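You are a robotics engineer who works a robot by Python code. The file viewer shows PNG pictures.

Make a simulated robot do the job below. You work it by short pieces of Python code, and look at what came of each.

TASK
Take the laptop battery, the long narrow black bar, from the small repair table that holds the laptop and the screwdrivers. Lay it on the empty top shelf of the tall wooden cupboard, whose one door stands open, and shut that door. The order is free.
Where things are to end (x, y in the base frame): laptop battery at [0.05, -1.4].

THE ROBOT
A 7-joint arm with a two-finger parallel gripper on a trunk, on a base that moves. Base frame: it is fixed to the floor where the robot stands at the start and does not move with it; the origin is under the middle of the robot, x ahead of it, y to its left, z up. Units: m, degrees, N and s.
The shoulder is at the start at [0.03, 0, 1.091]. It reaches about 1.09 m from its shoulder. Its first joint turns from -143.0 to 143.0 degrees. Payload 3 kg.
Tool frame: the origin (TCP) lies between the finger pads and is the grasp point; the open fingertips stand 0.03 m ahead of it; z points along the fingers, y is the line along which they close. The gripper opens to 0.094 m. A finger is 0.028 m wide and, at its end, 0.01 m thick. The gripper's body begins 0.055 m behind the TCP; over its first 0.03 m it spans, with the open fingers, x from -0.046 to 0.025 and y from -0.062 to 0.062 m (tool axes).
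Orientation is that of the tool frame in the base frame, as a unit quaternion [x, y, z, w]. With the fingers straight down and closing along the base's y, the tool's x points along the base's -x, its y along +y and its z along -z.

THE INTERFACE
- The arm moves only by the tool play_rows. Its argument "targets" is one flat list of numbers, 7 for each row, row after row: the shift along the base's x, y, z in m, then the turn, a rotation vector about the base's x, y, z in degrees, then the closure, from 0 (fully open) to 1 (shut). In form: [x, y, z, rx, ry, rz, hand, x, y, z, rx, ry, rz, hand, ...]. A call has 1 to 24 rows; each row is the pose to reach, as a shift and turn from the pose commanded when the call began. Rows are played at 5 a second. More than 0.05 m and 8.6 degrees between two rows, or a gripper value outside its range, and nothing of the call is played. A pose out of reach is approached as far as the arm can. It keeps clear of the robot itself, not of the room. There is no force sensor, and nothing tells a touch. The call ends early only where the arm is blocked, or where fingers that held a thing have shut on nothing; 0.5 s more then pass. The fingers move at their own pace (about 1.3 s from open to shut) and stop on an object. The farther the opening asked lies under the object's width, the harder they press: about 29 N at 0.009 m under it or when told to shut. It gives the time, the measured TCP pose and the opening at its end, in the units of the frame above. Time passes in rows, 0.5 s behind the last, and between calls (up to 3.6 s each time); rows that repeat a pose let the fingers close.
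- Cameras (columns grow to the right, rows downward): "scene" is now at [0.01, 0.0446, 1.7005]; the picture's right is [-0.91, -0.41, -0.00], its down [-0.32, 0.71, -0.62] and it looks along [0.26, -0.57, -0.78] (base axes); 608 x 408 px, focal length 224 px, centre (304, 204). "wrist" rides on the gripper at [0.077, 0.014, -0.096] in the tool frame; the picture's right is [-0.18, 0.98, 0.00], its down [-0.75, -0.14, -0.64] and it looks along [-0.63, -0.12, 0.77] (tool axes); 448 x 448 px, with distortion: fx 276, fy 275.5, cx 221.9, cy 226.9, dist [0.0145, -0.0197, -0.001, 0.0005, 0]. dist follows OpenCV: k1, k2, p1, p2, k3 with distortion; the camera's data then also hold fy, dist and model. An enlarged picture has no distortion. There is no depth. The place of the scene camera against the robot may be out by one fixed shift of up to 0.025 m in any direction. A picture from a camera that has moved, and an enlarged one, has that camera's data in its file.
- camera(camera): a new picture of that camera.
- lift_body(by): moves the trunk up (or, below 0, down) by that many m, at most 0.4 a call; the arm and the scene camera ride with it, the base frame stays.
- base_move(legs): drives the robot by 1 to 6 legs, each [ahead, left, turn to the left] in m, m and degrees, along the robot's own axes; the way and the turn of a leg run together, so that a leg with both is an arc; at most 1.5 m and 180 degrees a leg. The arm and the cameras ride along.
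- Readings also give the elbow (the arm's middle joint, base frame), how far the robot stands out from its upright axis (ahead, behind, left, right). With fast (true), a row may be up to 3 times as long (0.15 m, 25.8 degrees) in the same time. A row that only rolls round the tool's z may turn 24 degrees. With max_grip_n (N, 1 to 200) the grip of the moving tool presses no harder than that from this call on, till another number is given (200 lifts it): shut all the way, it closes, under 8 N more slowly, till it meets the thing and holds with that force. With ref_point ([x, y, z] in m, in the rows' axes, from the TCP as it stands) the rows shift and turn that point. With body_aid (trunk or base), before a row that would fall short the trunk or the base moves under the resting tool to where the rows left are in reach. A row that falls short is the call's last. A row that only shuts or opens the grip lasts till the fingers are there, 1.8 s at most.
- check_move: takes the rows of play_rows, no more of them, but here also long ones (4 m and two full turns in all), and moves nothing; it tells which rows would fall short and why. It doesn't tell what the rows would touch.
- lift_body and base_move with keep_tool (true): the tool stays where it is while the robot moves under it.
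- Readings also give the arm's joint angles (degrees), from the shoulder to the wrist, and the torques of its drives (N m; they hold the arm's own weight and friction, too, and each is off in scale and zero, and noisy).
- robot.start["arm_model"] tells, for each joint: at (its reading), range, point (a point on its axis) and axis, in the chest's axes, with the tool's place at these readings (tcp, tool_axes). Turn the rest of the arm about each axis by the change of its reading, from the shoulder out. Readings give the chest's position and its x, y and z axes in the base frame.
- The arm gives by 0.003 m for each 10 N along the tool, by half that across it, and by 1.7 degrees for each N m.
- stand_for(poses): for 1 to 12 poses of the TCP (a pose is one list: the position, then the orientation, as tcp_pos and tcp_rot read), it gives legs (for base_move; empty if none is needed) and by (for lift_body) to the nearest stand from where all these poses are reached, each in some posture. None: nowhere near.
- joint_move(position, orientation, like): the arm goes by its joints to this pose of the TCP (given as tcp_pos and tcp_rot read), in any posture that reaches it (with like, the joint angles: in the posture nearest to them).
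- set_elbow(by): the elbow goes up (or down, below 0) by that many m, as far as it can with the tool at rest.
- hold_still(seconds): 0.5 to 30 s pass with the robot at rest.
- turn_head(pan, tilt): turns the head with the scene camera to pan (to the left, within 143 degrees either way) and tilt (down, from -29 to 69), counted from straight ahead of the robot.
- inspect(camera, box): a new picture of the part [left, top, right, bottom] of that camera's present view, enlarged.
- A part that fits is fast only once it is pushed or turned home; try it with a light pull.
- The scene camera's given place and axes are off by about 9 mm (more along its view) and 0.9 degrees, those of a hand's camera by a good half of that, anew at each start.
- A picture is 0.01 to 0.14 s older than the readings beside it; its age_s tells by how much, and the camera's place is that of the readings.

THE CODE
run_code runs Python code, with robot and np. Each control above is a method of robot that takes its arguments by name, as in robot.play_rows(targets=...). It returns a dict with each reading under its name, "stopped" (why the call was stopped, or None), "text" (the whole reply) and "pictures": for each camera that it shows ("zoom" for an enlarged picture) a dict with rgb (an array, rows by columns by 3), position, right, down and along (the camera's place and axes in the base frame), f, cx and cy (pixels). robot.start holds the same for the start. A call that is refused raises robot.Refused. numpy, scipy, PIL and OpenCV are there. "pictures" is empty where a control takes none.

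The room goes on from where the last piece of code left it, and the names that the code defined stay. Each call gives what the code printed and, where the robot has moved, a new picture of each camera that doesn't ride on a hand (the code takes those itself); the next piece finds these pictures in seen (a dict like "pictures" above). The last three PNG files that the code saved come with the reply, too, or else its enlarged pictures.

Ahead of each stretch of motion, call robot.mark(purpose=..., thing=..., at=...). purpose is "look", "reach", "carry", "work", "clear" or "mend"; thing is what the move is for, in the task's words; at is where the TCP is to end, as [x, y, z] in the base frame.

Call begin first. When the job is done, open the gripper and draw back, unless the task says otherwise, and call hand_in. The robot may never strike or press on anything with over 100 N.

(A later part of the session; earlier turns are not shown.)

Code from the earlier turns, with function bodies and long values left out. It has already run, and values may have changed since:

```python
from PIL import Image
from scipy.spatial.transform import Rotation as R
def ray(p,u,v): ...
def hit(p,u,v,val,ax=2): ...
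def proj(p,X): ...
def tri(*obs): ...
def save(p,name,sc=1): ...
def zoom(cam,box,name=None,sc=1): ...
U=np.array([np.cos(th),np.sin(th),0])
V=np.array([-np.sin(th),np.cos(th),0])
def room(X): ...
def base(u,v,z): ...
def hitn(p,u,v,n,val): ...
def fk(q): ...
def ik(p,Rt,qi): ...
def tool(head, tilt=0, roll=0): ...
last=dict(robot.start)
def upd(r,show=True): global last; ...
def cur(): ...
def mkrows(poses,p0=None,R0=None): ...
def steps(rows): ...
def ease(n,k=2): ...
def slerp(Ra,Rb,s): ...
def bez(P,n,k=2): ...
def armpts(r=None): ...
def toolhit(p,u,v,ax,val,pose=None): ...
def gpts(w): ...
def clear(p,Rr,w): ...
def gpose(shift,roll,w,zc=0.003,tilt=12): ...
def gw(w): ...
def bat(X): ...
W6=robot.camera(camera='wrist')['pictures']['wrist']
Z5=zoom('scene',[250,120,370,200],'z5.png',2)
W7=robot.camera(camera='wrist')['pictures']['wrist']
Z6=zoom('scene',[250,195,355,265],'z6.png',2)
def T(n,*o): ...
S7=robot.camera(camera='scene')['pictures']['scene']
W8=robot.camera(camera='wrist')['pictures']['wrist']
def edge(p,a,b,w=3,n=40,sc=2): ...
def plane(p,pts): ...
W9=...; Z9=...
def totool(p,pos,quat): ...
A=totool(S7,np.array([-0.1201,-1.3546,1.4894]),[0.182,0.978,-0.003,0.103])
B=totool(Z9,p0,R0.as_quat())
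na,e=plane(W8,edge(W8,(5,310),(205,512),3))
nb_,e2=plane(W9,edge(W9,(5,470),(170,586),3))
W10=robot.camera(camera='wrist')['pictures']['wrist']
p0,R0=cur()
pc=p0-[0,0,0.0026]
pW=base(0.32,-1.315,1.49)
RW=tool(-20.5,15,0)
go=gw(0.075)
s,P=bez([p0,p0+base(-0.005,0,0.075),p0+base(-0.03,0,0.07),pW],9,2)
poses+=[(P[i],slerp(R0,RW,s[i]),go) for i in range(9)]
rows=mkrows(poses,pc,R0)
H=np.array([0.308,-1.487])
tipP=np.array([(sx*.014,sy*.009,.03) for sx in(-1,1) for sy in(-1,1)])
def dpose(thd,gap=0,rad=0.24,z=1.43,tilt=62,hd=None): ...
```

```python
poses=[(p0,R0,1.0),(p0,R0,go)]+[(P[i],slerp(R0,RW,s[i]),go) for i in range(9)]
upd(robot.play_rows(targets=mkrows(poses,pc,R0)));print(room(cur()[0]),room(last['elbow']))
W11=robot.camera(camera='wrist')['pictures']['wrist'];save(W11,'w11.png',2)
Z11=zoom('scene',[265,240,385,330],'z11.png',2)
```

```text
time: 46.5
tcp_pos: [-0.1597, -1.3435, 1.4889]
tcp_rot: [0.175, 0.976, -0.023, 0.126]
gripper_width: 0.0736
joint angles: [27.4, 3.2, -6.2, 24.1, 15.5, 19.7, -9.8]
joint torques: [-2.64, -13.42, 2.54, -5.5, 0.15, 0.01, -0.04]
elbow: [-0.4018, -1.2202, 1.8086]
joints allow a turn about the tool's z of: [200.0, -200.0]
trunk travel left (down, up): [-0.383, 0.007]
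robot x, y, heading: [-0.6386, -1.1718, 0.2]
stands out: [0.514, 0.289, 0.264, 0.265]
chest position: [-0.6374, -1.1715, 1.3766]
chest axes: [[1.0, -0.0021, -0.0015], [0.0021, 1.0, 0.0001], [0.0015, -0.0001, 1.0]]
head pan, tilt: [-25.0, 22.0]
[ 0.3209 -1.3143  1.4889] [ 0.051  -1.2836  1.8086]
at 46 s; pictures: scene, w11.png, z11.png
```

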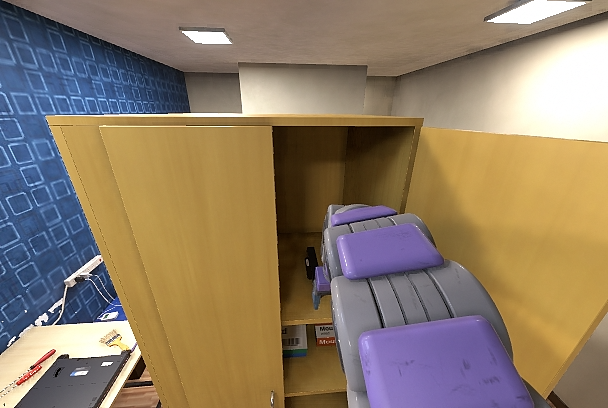

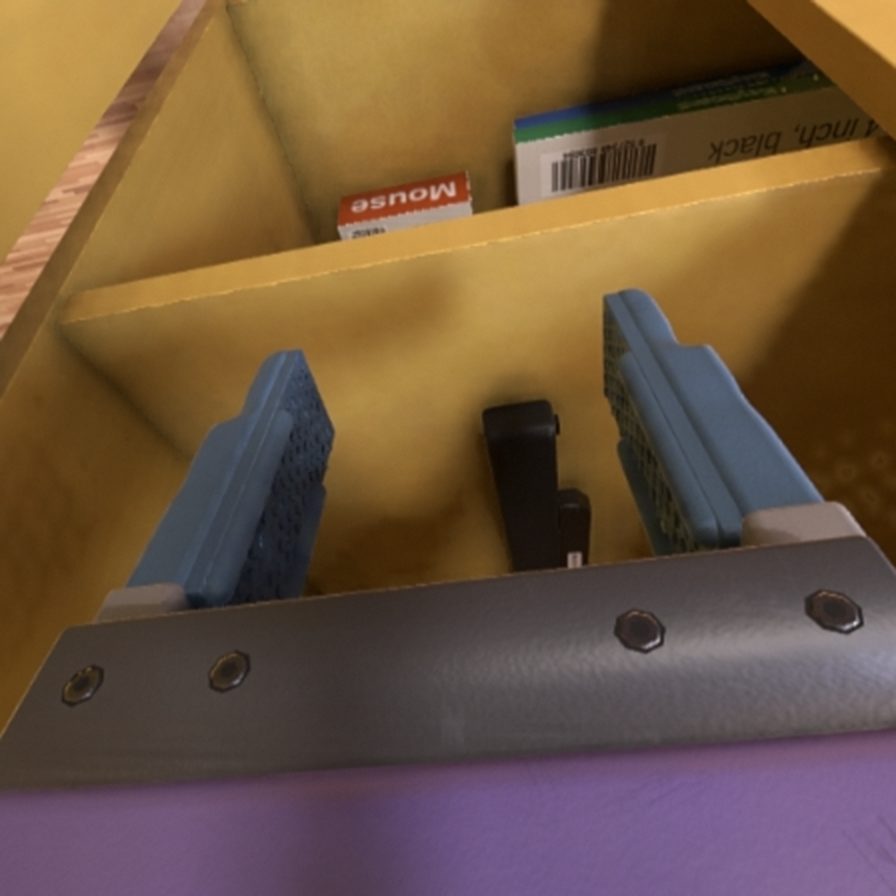

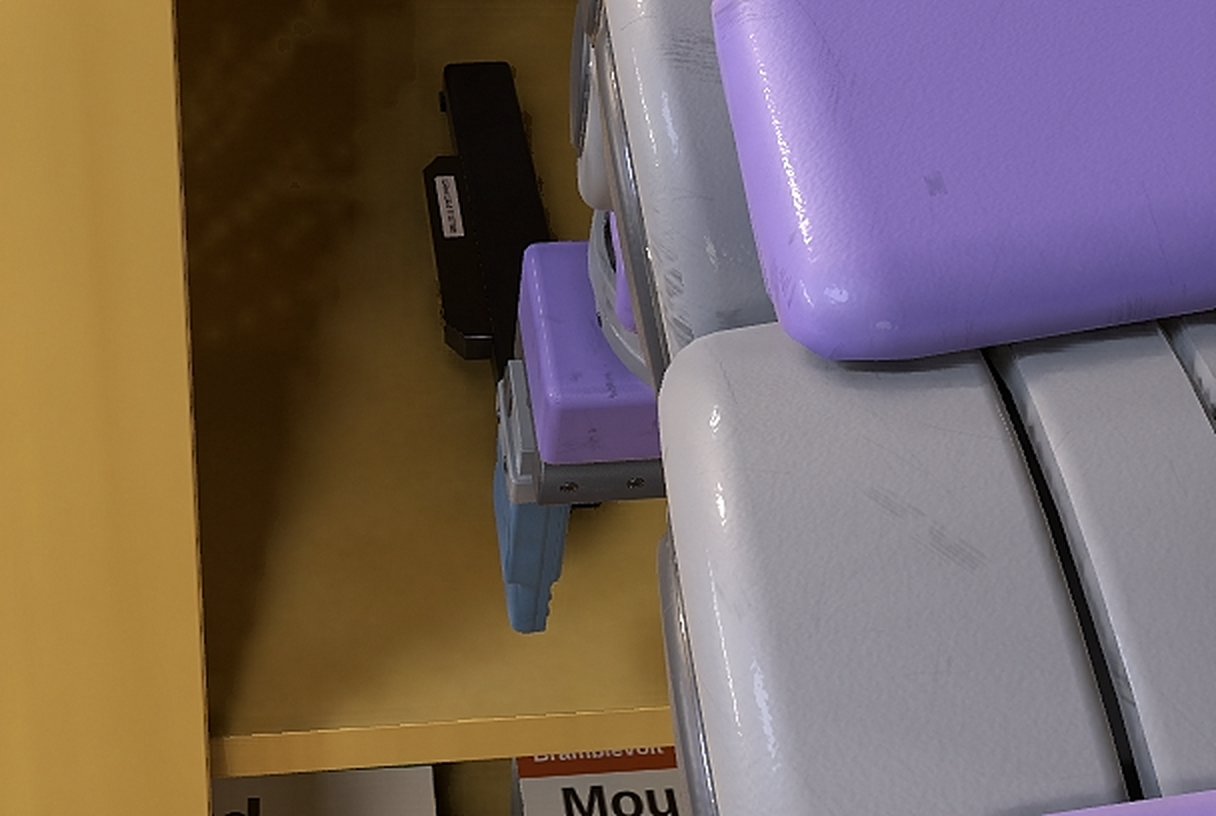

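```python
X=hit(W11,517/2,404/2,1.40);print('near end',room(X),'centre',X+0.133*U)
def vline(name,*obs):
    A=[];b=[]
    for p,a_,b_ in obs:
        pts=edge(p,a_,b_,2);D=np.array([ray(p,*q)[1] for q in pts]);az=np.median(np.arctan2(D[:,1],D[:,0]))
        n=np.array([-np.sin(az),np.cos(az)]);A.append(n);b.append(n@np.array(p['position'])[:2])
    X=np.linalg.lstsq(np.array(A),np.array(b),rcond=None)[0];print(name,room([*X,0]));return X
vline('closed door outer corner',(W11,(818,4),(890,58)),(W7,(680,358),(768,535)))
print('shelf R corner',room(hit(W11,57/2,324/2,1.40)))
for n,(u,v) in dict(side_in=(5,388),side_out=(5,330)).items(): print(n,room(hitn(W11,u/2,v/2,U,0.325)))
print('door hinge edge',room(hitn(W11,2,258/2,V,-1.465)))
robot.mark(purpose='reach',thing='open cupboard door',at=[float(x) for x in dpose(100)[0]])
a=base(-0.36,-0.08,0)
upd(robot.base_move(legs=[[float(a[0]),float(a[1]),0]]))
print(room(cur()[0]),room(list(last['robot x, y, heading'][:2])+[0]))
S8=robot.camera(camera='scene')['pictures']['scene'];save(S8,'s8.png',2.5)
W12=robot.camera(camera='wrist')['pictures']['wrist'];save(W12,'w12.png',2)
Z12=zoom('scene',[290,100,410,180],'z12.png',2)
```

```text
near end [ 0.4182 -1.2951  1.4   ] centre [ 0.0627 -1.4061  1.4   ]
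closed door outer corner [ 0.3179 -1.1646  0.    ]
shelf R corner [ 0.3343 -1.4578  1.4   ]
side_in [ 0.325  -1.4521  1.4407]
side_out [ 0.325  -1.4657  1.4113]
door hinge edge [ 0.3123 -1.465   1.3888]
time: 49.1
tcp_pos: [-0.5182, -1.2928, 1.4886]
tcp_rot: [0.176, 0.976, -0.025, 0.126]
gripper_width: 0.0736
joint angles: [27.3, 3.2, -6.4, 24.2, 15.5, 19.7, -9.7]
joint torques: [-1.94, -13.73, 1.36, -4.02, 0.14, -0.48, -0.13]
elbow: [-0.76, -1.1695, 1.8096]
trunk travel left (down, up): [-0.383, 0.007]
robot x, y, heading: [-0.9998, -1.1193, -0.3]
stands out: [0.514, 0.299, 0.267, 0.268]
chest position: [-0.9939, -1.1204, 1.3758]
chest axes: [[1.0, -0.0052, -0.0014], [0.0052, 1.0, 0.0003], [0.0014, -0.0004, 1.0]]
head pan, tilt: [-25.0, 22.0]
[-0.0326 -1.3924  1.4886] [-0.5445 -1.3986  0.    ]
at 49 s; pictures: scene, s8.png, w12.png, z12.png
```

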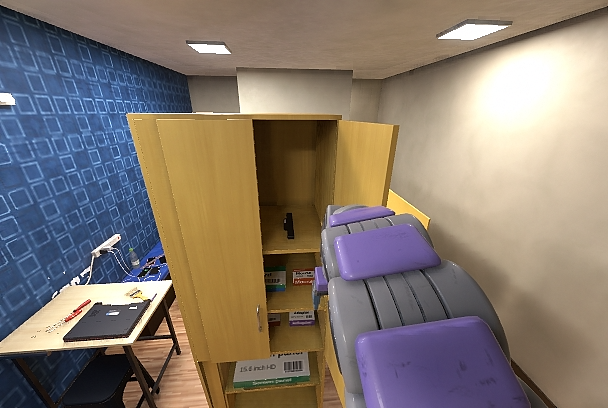

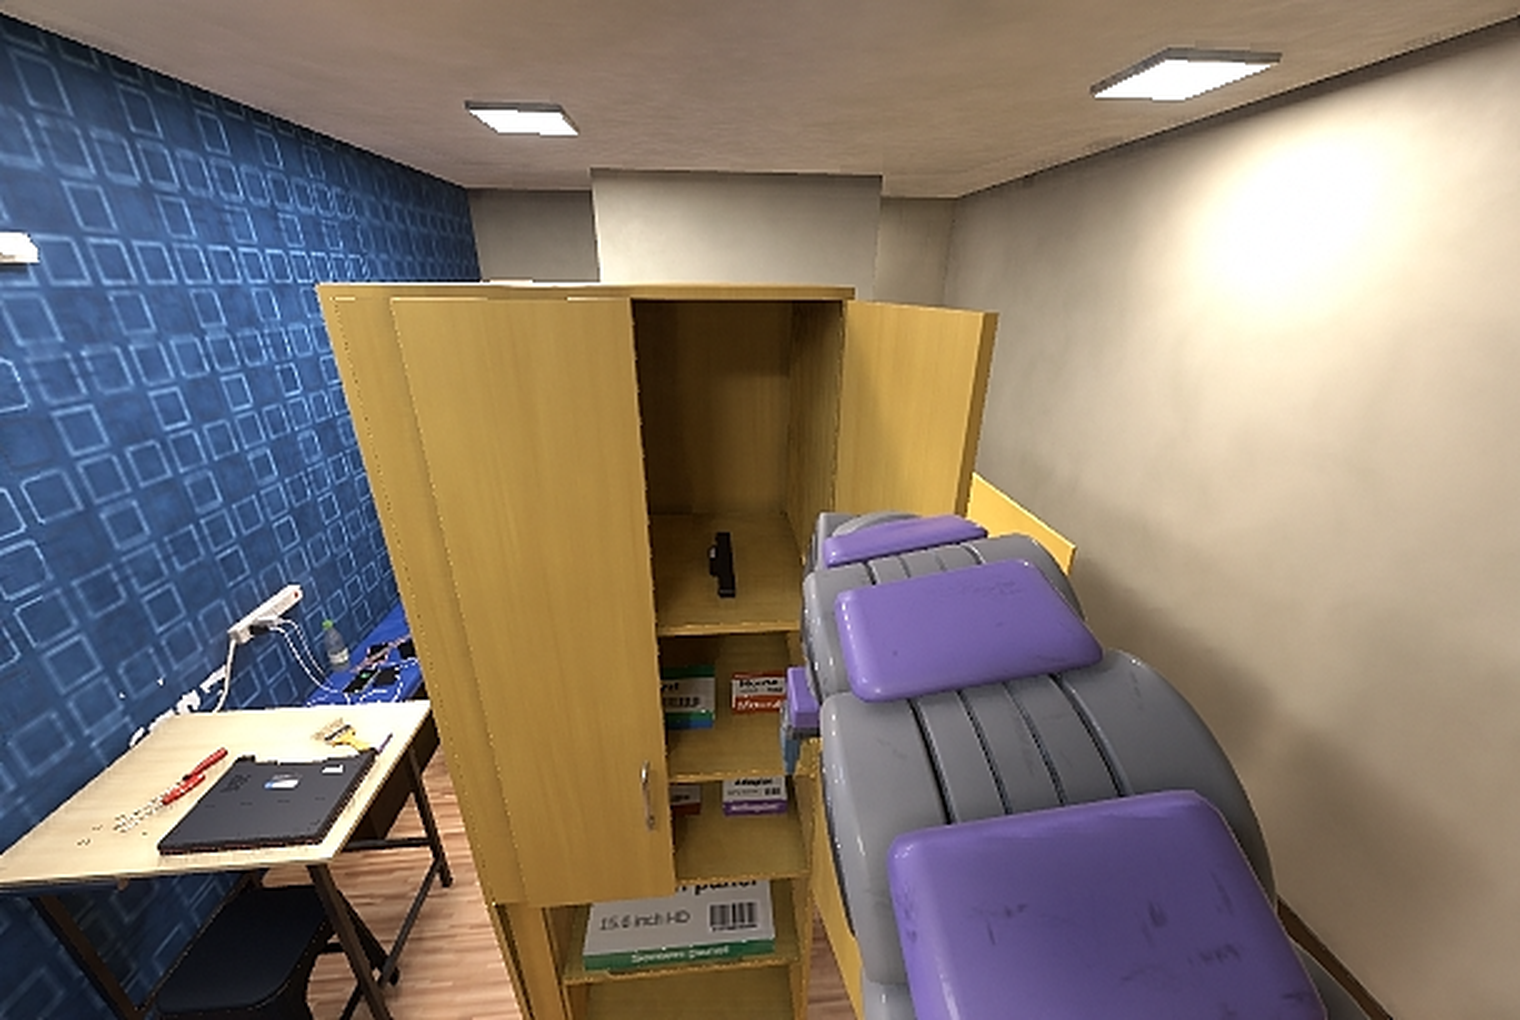

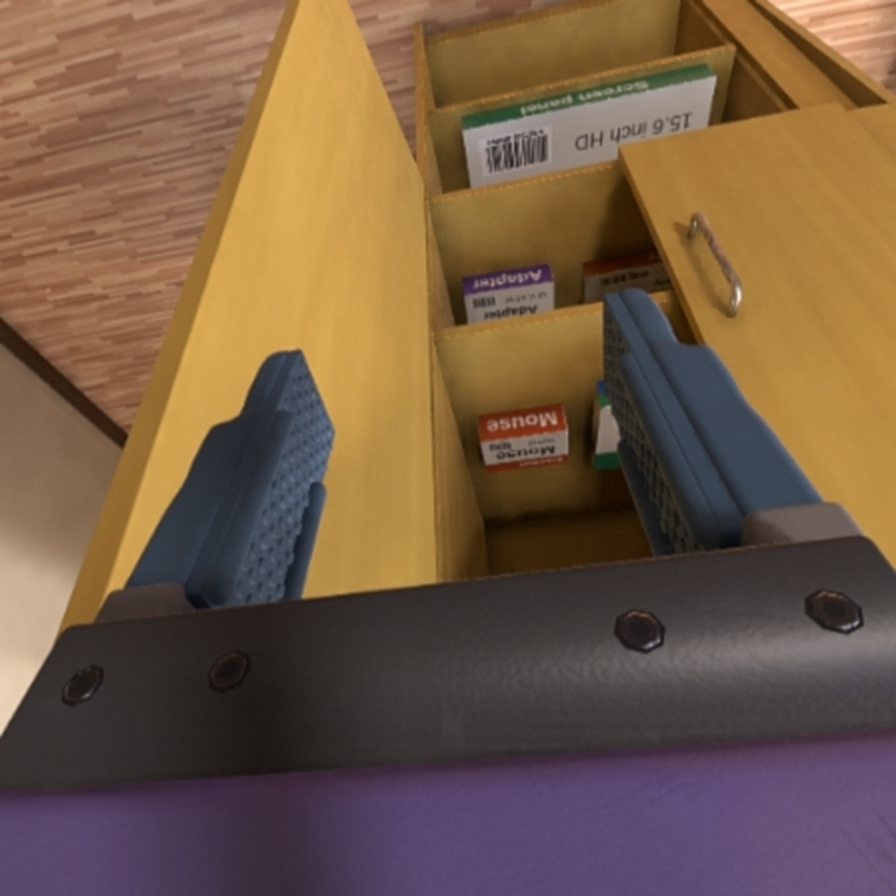

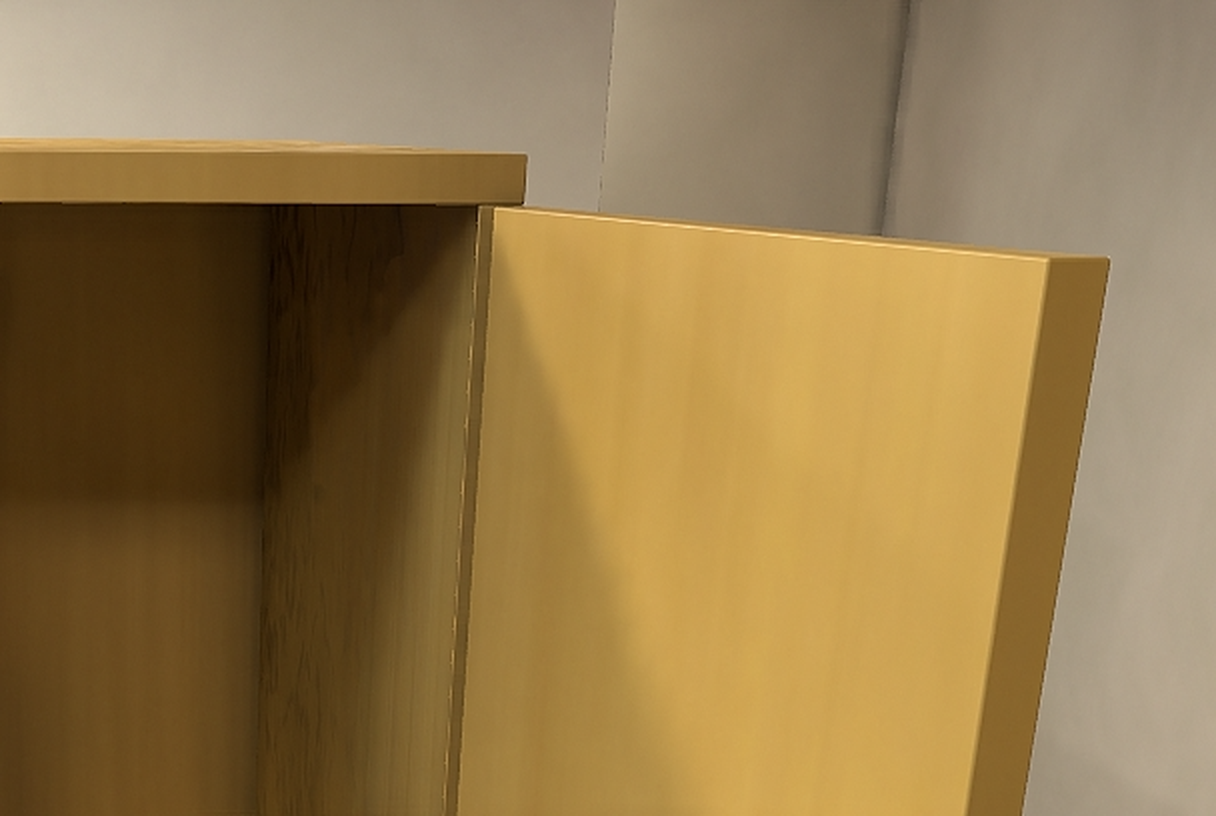

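```python
vline('free edge inner',(W12,(290,25),(110,580)),(W7,(5,116),(125,5)))
vline('free edge inner+scene',(W12,(290,25),(110,580)),(Z12,(1045,280),(972,780)))
vline('closed door corner',(W11,(818,4),(890,58)),(W12,(625,160),(698,330)))
T('door bl',(W12,620/2,147/2),(W6,641/2,279/2))
p0,R0=cur()
H=np.array([0.310,-1.48])
pS,RS=dpose(100,0.03)
s,P=bez([p0,base(-0.13,-1.47,1.47),base(-0.13,-1.68,1.44),base(0.02,-1.66,1.44),pS],17,2)
def hdt(s): return tool(-20.5+60*s,15+47*s)
poses=[(P[i],hdt(s[i]),go+(1-go)*min(1,s[i]*1.5)) for i in range(17)]
def doorclear(p,Rr,thd,w=0.0):
    X=Rr.apply(gpts(w))+p;X=np.c_[X@U,X@V]-H;t=np.radians(thd);d=np.array([-np.sin(t),np.cos(t)]);n=np.array([-np.cos(t),-np.sin(t)])
    a=X@d;b=X@n;return np.hypot(np.maximum(0,np.maximum(a-0.305,-a)),np.maximum(0,np.maximum(b,-0.018-b))).min()
for p,Rr,g in poses: print(room(p),round(doorclear(p,Rr,100,0.094*(1-g)),3))
rows=mkrows(poses);print(steps(rows))
print(robot.check_move(targets=mkrows(poses+[(*dpose(t),1) for t in (90,75,60,45,30,15,-2)]))['text'])
```

```text
free edge inner [ 0.0173 -1.5128  0.    ]
free edge inner+scene [ 0.0499 -1.5421  0.    ]
closed door corner [ 0.3202 -1.1613  0.    ]
door bl [ 0.292  -1.1751  0.7812] [0.0024, 0.0024]
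[-0.0393 -1.3981  1.4873] 0.071
[-0.0515 -1.4108  1.4845] 0.068
[-0.0669 -1.4321  1.4802] 0.066
[-0.0788 -1.4555  1.4758] 0.063
[-0.0873 -1.4804  1.4713] 0.063
[-0.0924 -1.5061  1.4668] 0.066
[-0.0937 -1.5324  1.4623] 0.071
[-0.0907 -1.5585  1.4578] 0.073
[-0.0827 -1.5835  1.4535] 0.075
[-0.0686 -1.6056  1.4495] 0.076
[-0.0481 -1.6222  1.4461] 0.076
[-0.023  -1.6304  1.4438] 0.072
[ 0.0035 -1.6293  1.4427] 0.068
[ 0.0285 -1.6203  1.4425] 0.062
[ 0.0503 -1.6051  1.443 ] 0.05
[ 0.0624 -1.5921  1.4437] 0.038
[ 0.0675 -1.5848  1.4441] 0.031
(np.float64(0.026653492763630625), np.float64(5.080727280641458))
every row is in reach
at 49 s; pictures: scene
```

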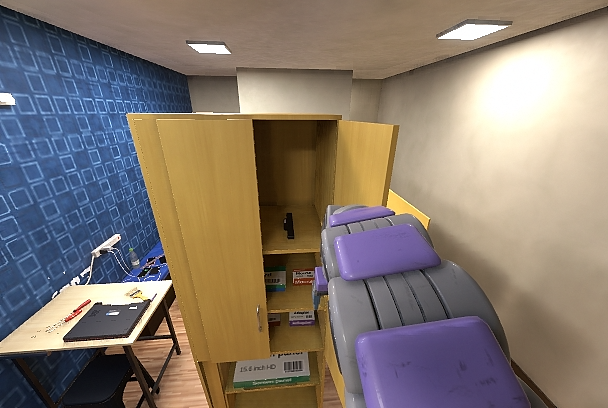

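```python
s,P=bez([p0,base(-0.13,-1.47,1.47),base(-0.13,-1.68,1.44),base(0.02,-1.66,1.44),pS],14,2)
poses=[(P[i],hdt(s[i]),go+(1-go)*min(1,s[i]*1.5)) for i in range(14)]
upd(robot.play_rows(targets=mkrows(poses)));print(room(cur()[0]),room(last['elbow']))
W13=robot.camera(camera='wrist')['pictures']['wrist'];save(W13,'w13.png',2)
```

```text
time: 52.3
tcp_pos: [-0.4912, -1.5078, 1.4421]
tcp_rot: [-0.29, 0.806, 0.173, 0.486]
gripper_width: 0.0
joint angles: [21.8, 15.9, 29.4, 9.7, 23.7, 32.4, -106.6]
joint torques: [-1.62, -16.87, -6.42, -3.1, 2.3, -0.02, -0.04]
elbow: [-0.7898, -1.4653, 1.6256]
joints allow a turn about the tool's z of: [280.0, -60.0]
trunk travel left (down, up): [-0.383, 0.007]
robot x, y, heading: [-0.9996, -1.1191, -0.3]
stands out: [0.537, 0.3, 0.267, 0.558]
chest position: [-0.9933, -1.1221, 1.3756]
chest axes: [[1.0, -0.0051, -0.0017], [0.0051, 1.0, 0.0026], [0.0017, -0.0026, 1.0]]
head pan, tilt: [-25.0, 22.0]
[ 0.0679 -1.5843  1.4421] [-0.2266 -1.6491  1.6256]
at 52 s; pictures: scene, w13.png
```

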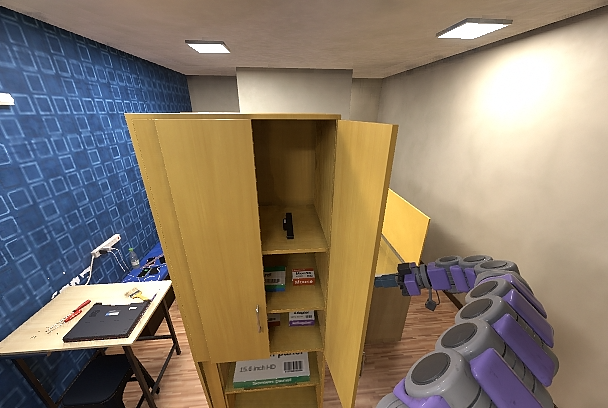

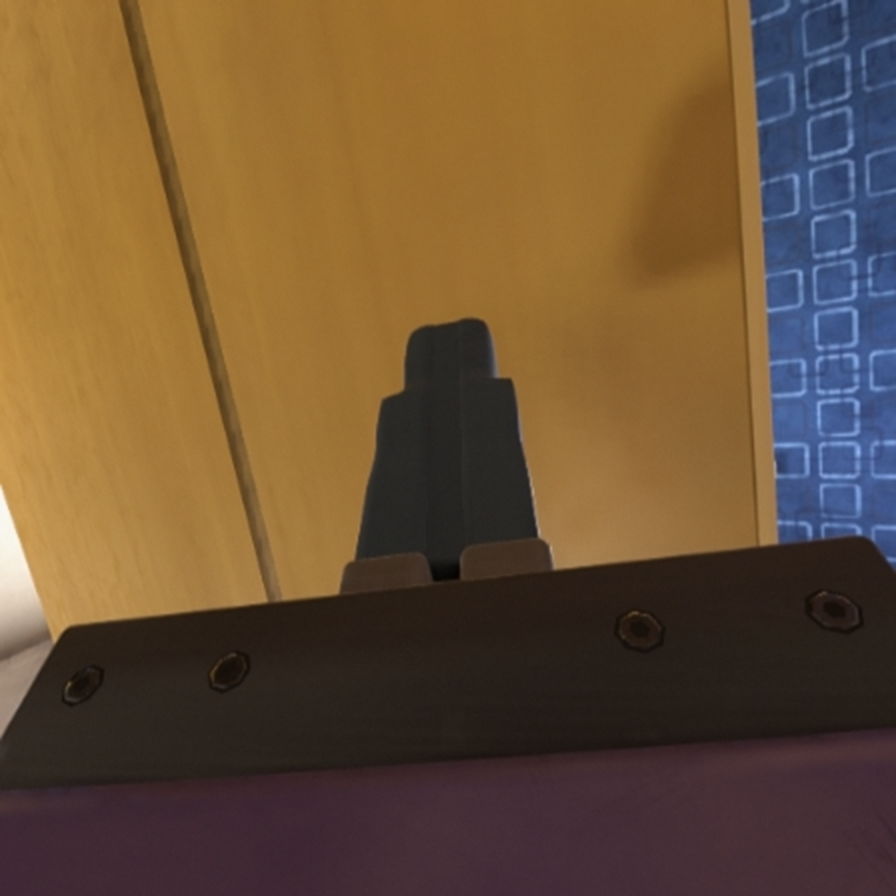

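```python
vline('free edge inner',(W12,(290,25),(110,580)),(W13,(750,10),(777,530)))
robot.mark(purpose='work',thing='open cupboard door',at=[float(x) for x in dpose(0)[0]])
ths=100-96*ease(22,4)
poses=[(*dpose(100,0.016),1),(*dpose(100,0.004),1)]+[(*dpose(t),1) for t in ths]
rows=mkrows(poses);c=robot.check_move(targets=rows);print(steps(rows),c['text'])
if 'every' in c['text']:
    upd(robot.play_rows(targets=rows));print(room(cur()[0]),room(poses[-1][0]),room(last['elbow']))
    W14=robot.camera(camera='wrist')['pictures']['wrist'];save(W14,'w14.png',2)
    Z14=zoom('scene',[225,95,345,175],'z14.png',2)
```

```text
free edge inner [ 0.0108 -1.507   0.    ]
(np.float64(0.023303330527180838), np.float64(2.773333333333342)) every row is in reach
time: 58.2
tcp_pos: [-0.1916, -1.2591, 1.4466]
tcp_rot: [0.079, 0.853, -0.046, 0.514]
gripper_width: 0.0
joint angles: [-2.7, 14.0, 12.0, 19.3, 49.1, -2.2, -66.0]
joint torques: [-2.07, -21.46, -3.25, -4.67, -0.11, -0.53, -0.09]
elbow: [-0.595, -1.2064, 1.6725]
joints allow a turn about the tool's z of: [330.0, -330.0]
trunk travel left (down, up): [-0.383, 0.007]
robot x, y, heading: [-0.9997, -1.1191, -0.3]
stands out: [0.838, 0.298, 0.267, 0.268]
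chest position: [-0.9927, -1.1188, 1.3748]
chest axes: [[1.0, -0.0052, -0.0029], [0.0052, 1.0, 0.0002], [0.0029, -0.0002, 1.0]]
head pan, tilt: [-25.0, 22.0]
[ 0.2615 -1.2465  1.4466] [ 0.2597 -1.2457  1.4441] [-0.1348 -1.3384  1.6725]
at 58 s; pictures: scene, w14.png, z14.png
```

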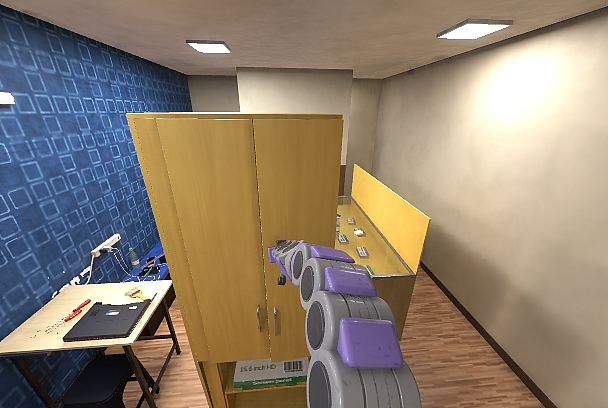

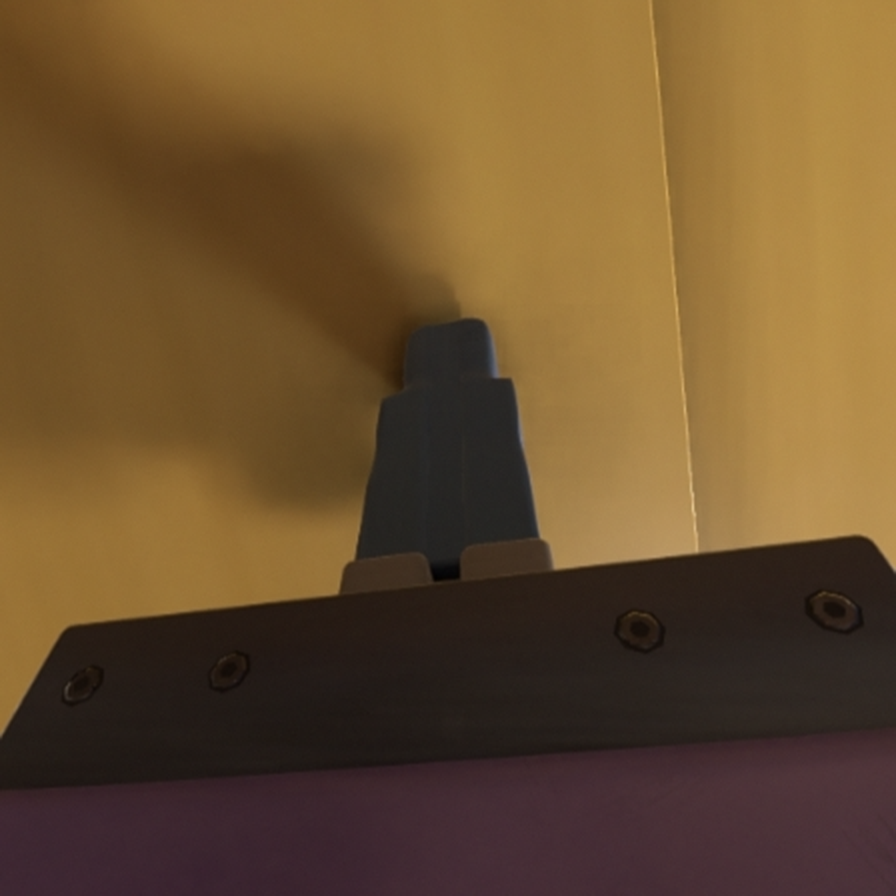

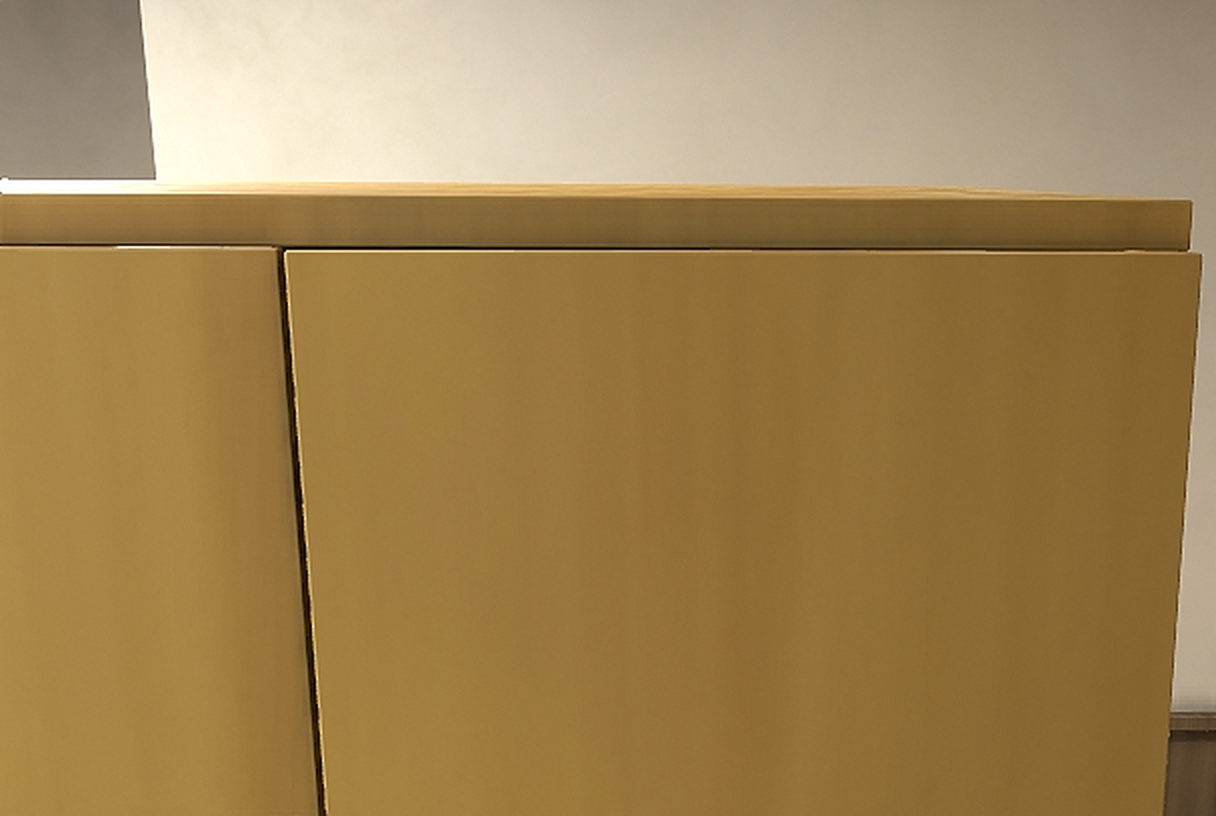

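```python
Z15=zoom('scene',[235,335,310,385],'z15.png',2)
```

```text
at 58 s; pictures: z15.png
```

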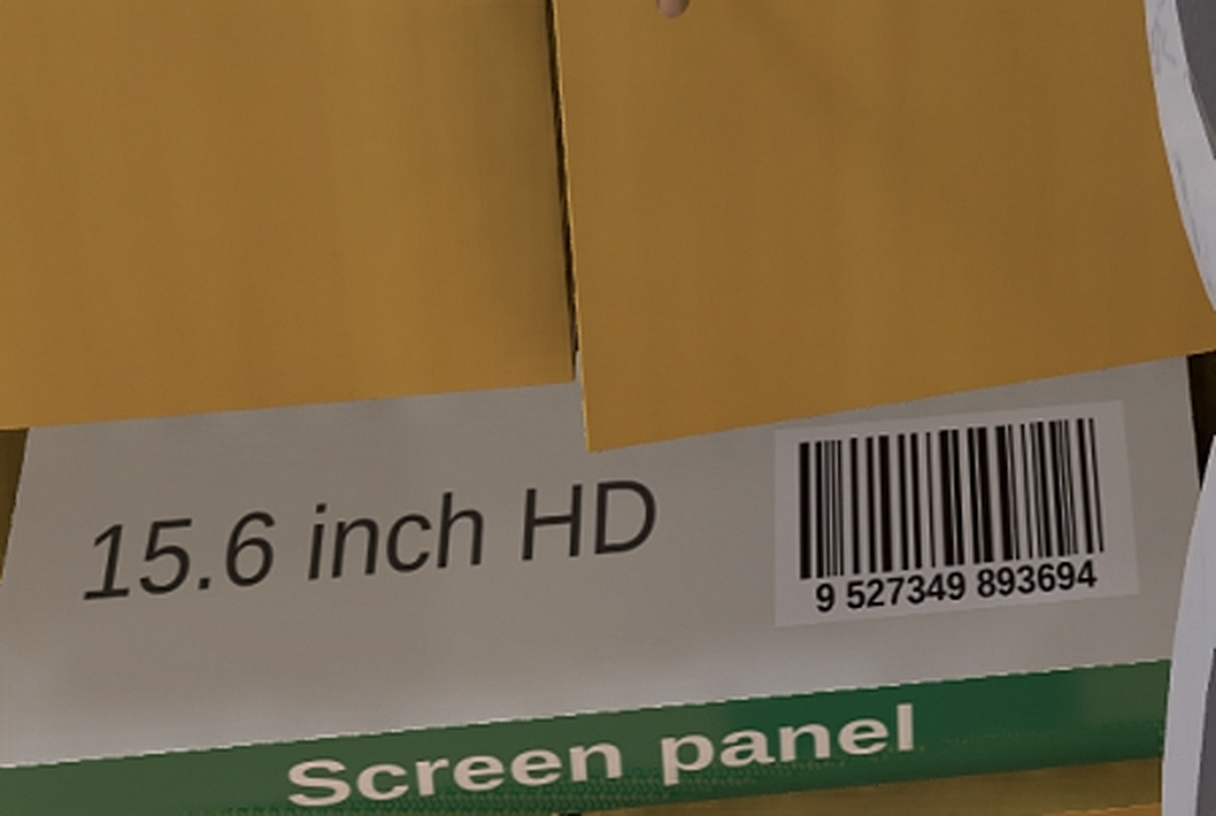

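```python
Xa=hitn(Z15,574/2,381/2,U,0.312);zb=Xa[2]
Xb=hit(Z15,589/2,452/2,zb);Xc=hit(Z15,1185/2,355/2,zb);Xd=hit(Z15,28/2,428/2,zb)
print([room(x) for x in (Xd,Xa,Xb,Xc)])
step=(Xa-Xb)@U;push=step*0.24/0.305;print(step,push)
assert 0.005<push<0.03
rows=[]
for f_ in (0.35,0.7,0.9,1.0): rows+=[float(x) for x in U*(push+0.0005)*f_]+[0,0,0,1]
upd(robot.play_rows(targets=rows));print(room(cur()[0]))
Z16=zoom('scene',[235,335,310,385],'z16.png',2)
W15=robot.camera(camera='wrist')['pictures']['wrist'];save(W15,'w15.png',2)
```

```text
[array([ 0.3117, -1.0025,  0.7643]), array([ 0.312 , -1.1761,  0.7643]), array([ 0.2891, -1.182 ,  0.7643]), array([ 0.3038, -1.3744,  0.7643])]
0.022863924657171207 0.01799128497613472
time: 59.5
tcp_pos: [-0.1761, -1.2664, 1.4487]
tcp_rot: [0.079, 0.853, -0.046, 0.514]
gripper_width: 0.0
joint angles: [4.5, 15.2, 5.3, 18.2, 55.9, -0.7, -63.1]
joint torques: [-1.99, -21.4, -1.71, -5.37, -0.05, -0.91, -0.09]
elbow: [-0.5808, -1.1993, 1.669]
joints allow a turn about the tool's z of: [360.0, -360.0]
trunk travel left (down, up): [-0.383, 0.007]
robot x, y, heading: [-0.9997, -1.1191, -0.3]
stands out: [0.855, 0.298, 0.267, 0.268]
chest position: [-0.9929, -1.1186, 1.3749]
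chest axes: [[1.0, -0.0051, -0.0027], [0.0051, 1.0, 0.0001], [0.0027, -0.0001, 1.0]]
head pan, tilt: [-25.0, 22.0]
[ 0.2786 -1.2479  1.4487]
at 59 s; pictures: scene, z16.png, w15.png
```

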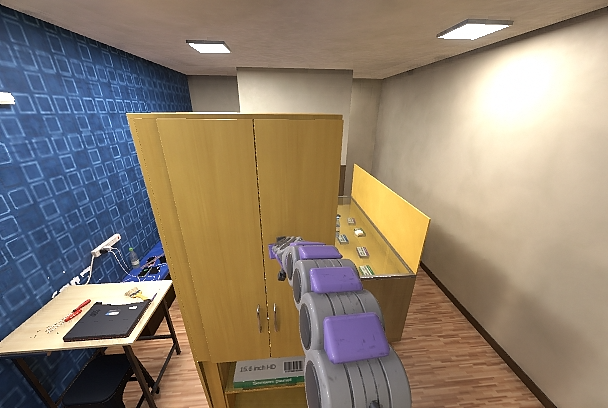

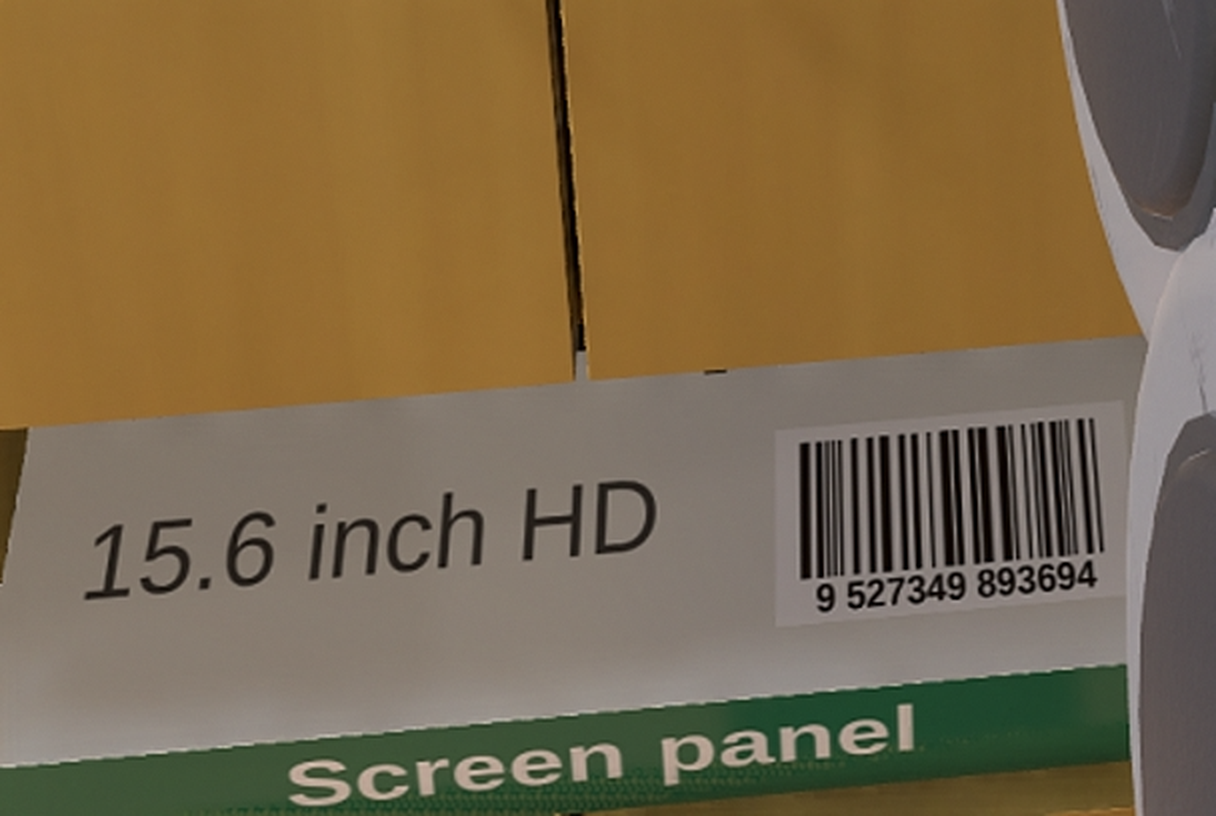

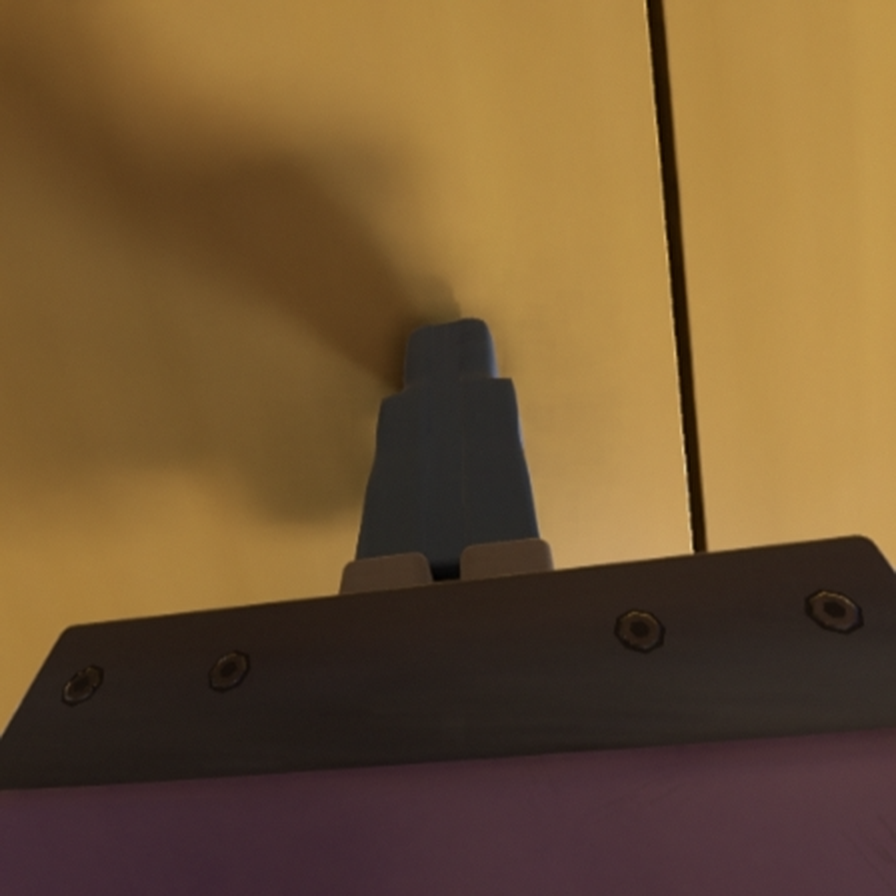

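```python
p0,R0=cur();pE=p0+base(-0.18,-0.03,0.0);RE=tool(-12,45)
robot.mark(purpose='clear',thing='cupboard door',at=[float(x) for x in pE])
s=ease(8,2)
rows=mkrows([(p0+(pE-p0)*x,slerp(R0,RE,x),float(np.clip(1.15-1.4*x,0,1))) for x in s])
c=robot.check_move(targets=rows);print(c['text'])
if 'every' in c['text']: upd(robot.play_rows(targets=rows))
Z17=zoom('scene',[235,335,310,385],'z17.png',1.5)
Z18=zoom('scene',[0,260,200,408],'z18.png',2)
```

```text
every row is in reach
time: 61.5
tcp_pos: [-0.356, -1.2338, 1.4452]
tcp_rot: [0.095, 0.919, -0.04, 0.381]
gripper_width: 0.0936
joint angles: [18.1, 6.4, -11.6, 26.8, 70.8, 5.0, -53.4]
joint torques: [-2.22, -17.73, 3.03, -3.83, 0.27, -1.07, -0.11]
elbow: [-0.6868, -1.1209, 1.746]
joints allow a turn about the tool's z of: [220.0, -230.0]
trunk travel left (down, up): [-0.383, 0.007]
robot x, y, heading: [-0.9997, -1.1191, -0.3]
stands out: [0.682, 0.299, 0.267, 0.267]
chest position: [-0.9935, -1.1179, 1.3752]
chest axes: [[1.0, -0.0053, -0.002], [0.0053, 1.0, -0.0005], [0.002, 0.0004, 1.0]]
head pan, tilt: [-25.0, 22.0]
at 61 s; pictures: scene, z17.png, z18.png
```

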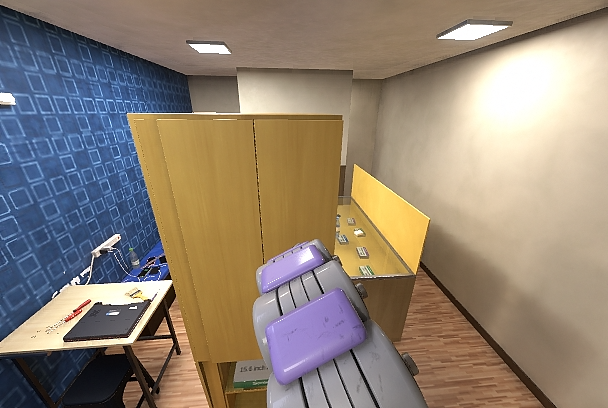

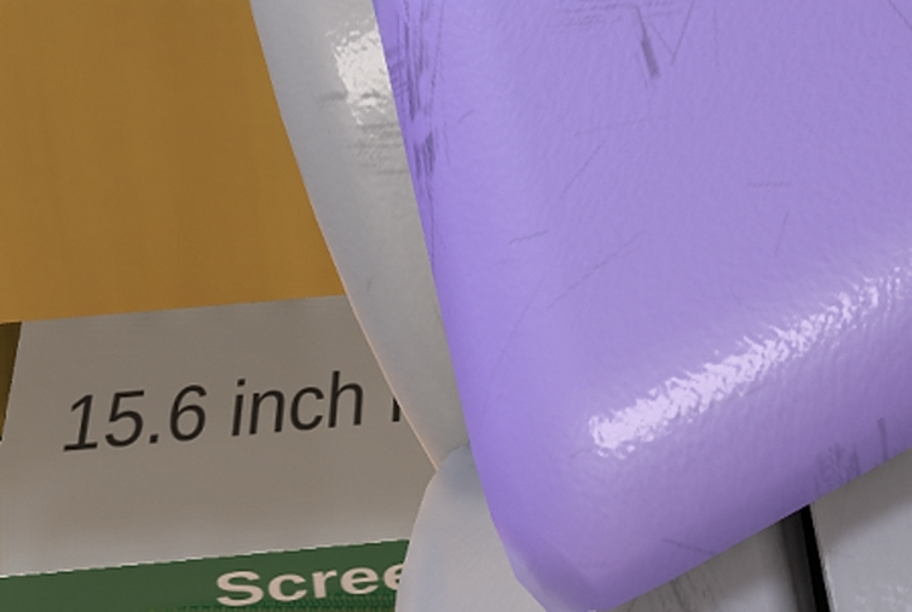

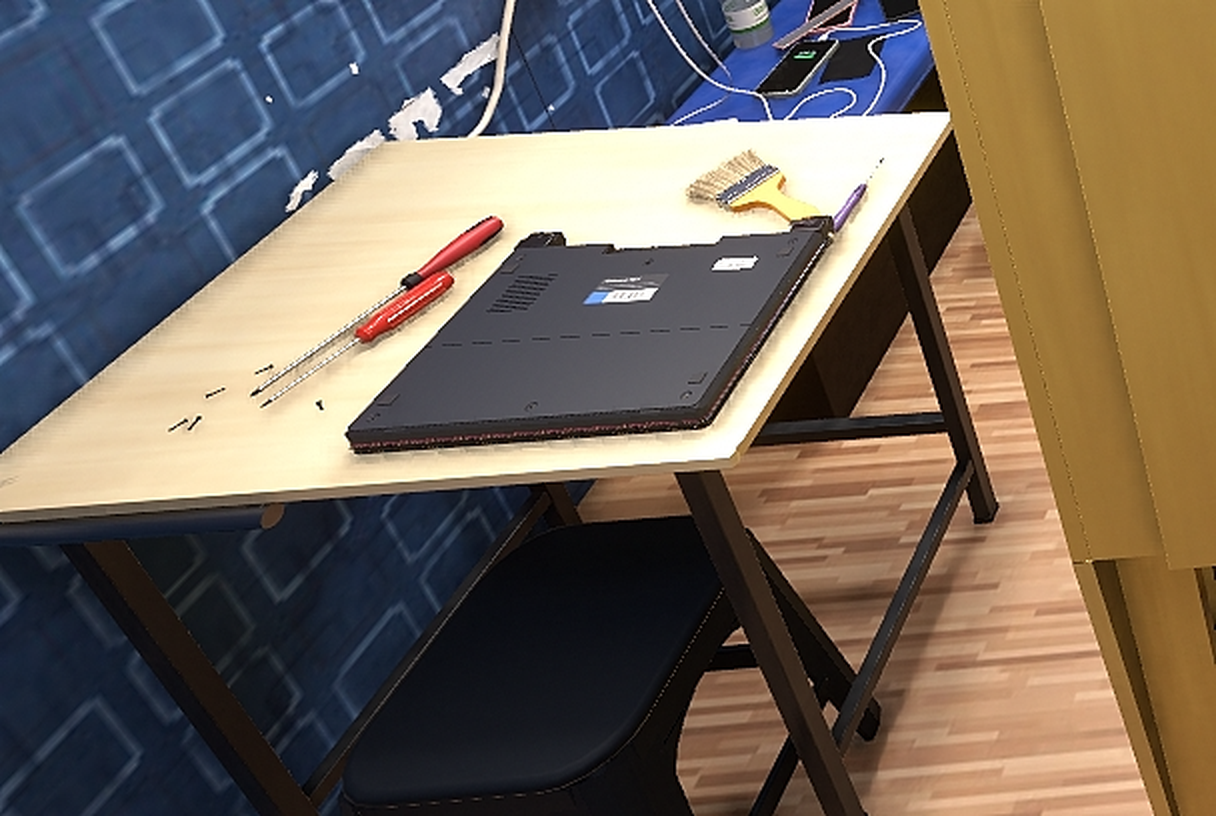

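```python
W16=robot.camera(camera='wrist')['pictures']['wrist'];save(W16,'w16.png',2)
Z19=zoom('scene',[225,95,345,175],'z19.png',2)
```

```text
at 61 s; pictures: w16.png, z19.png
```

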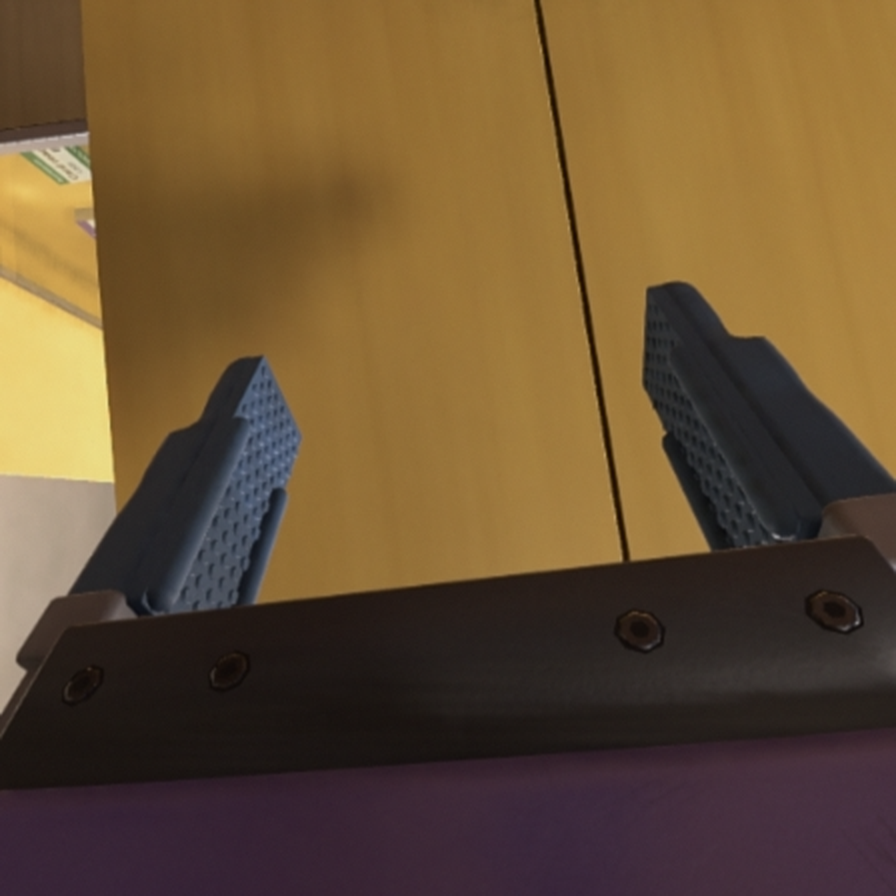

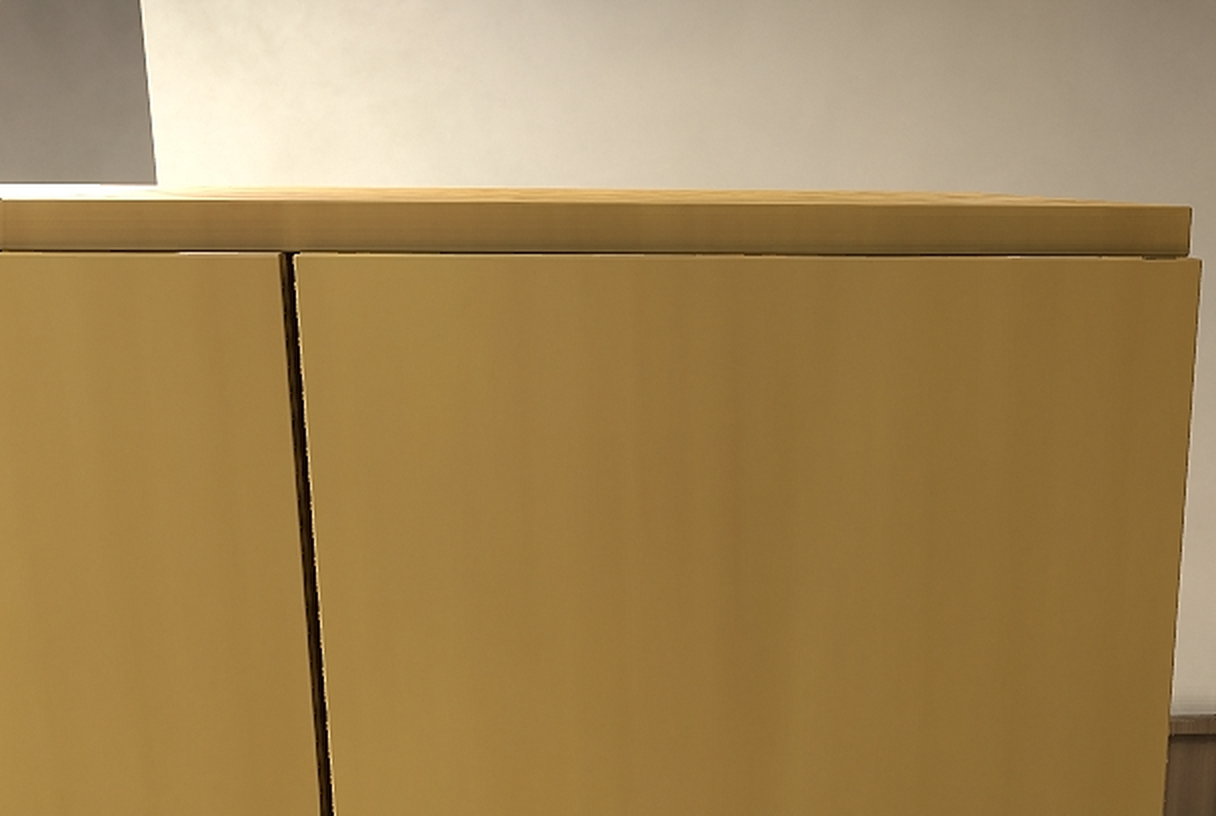

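Request:
hand_in()

```text
Handed in.
```

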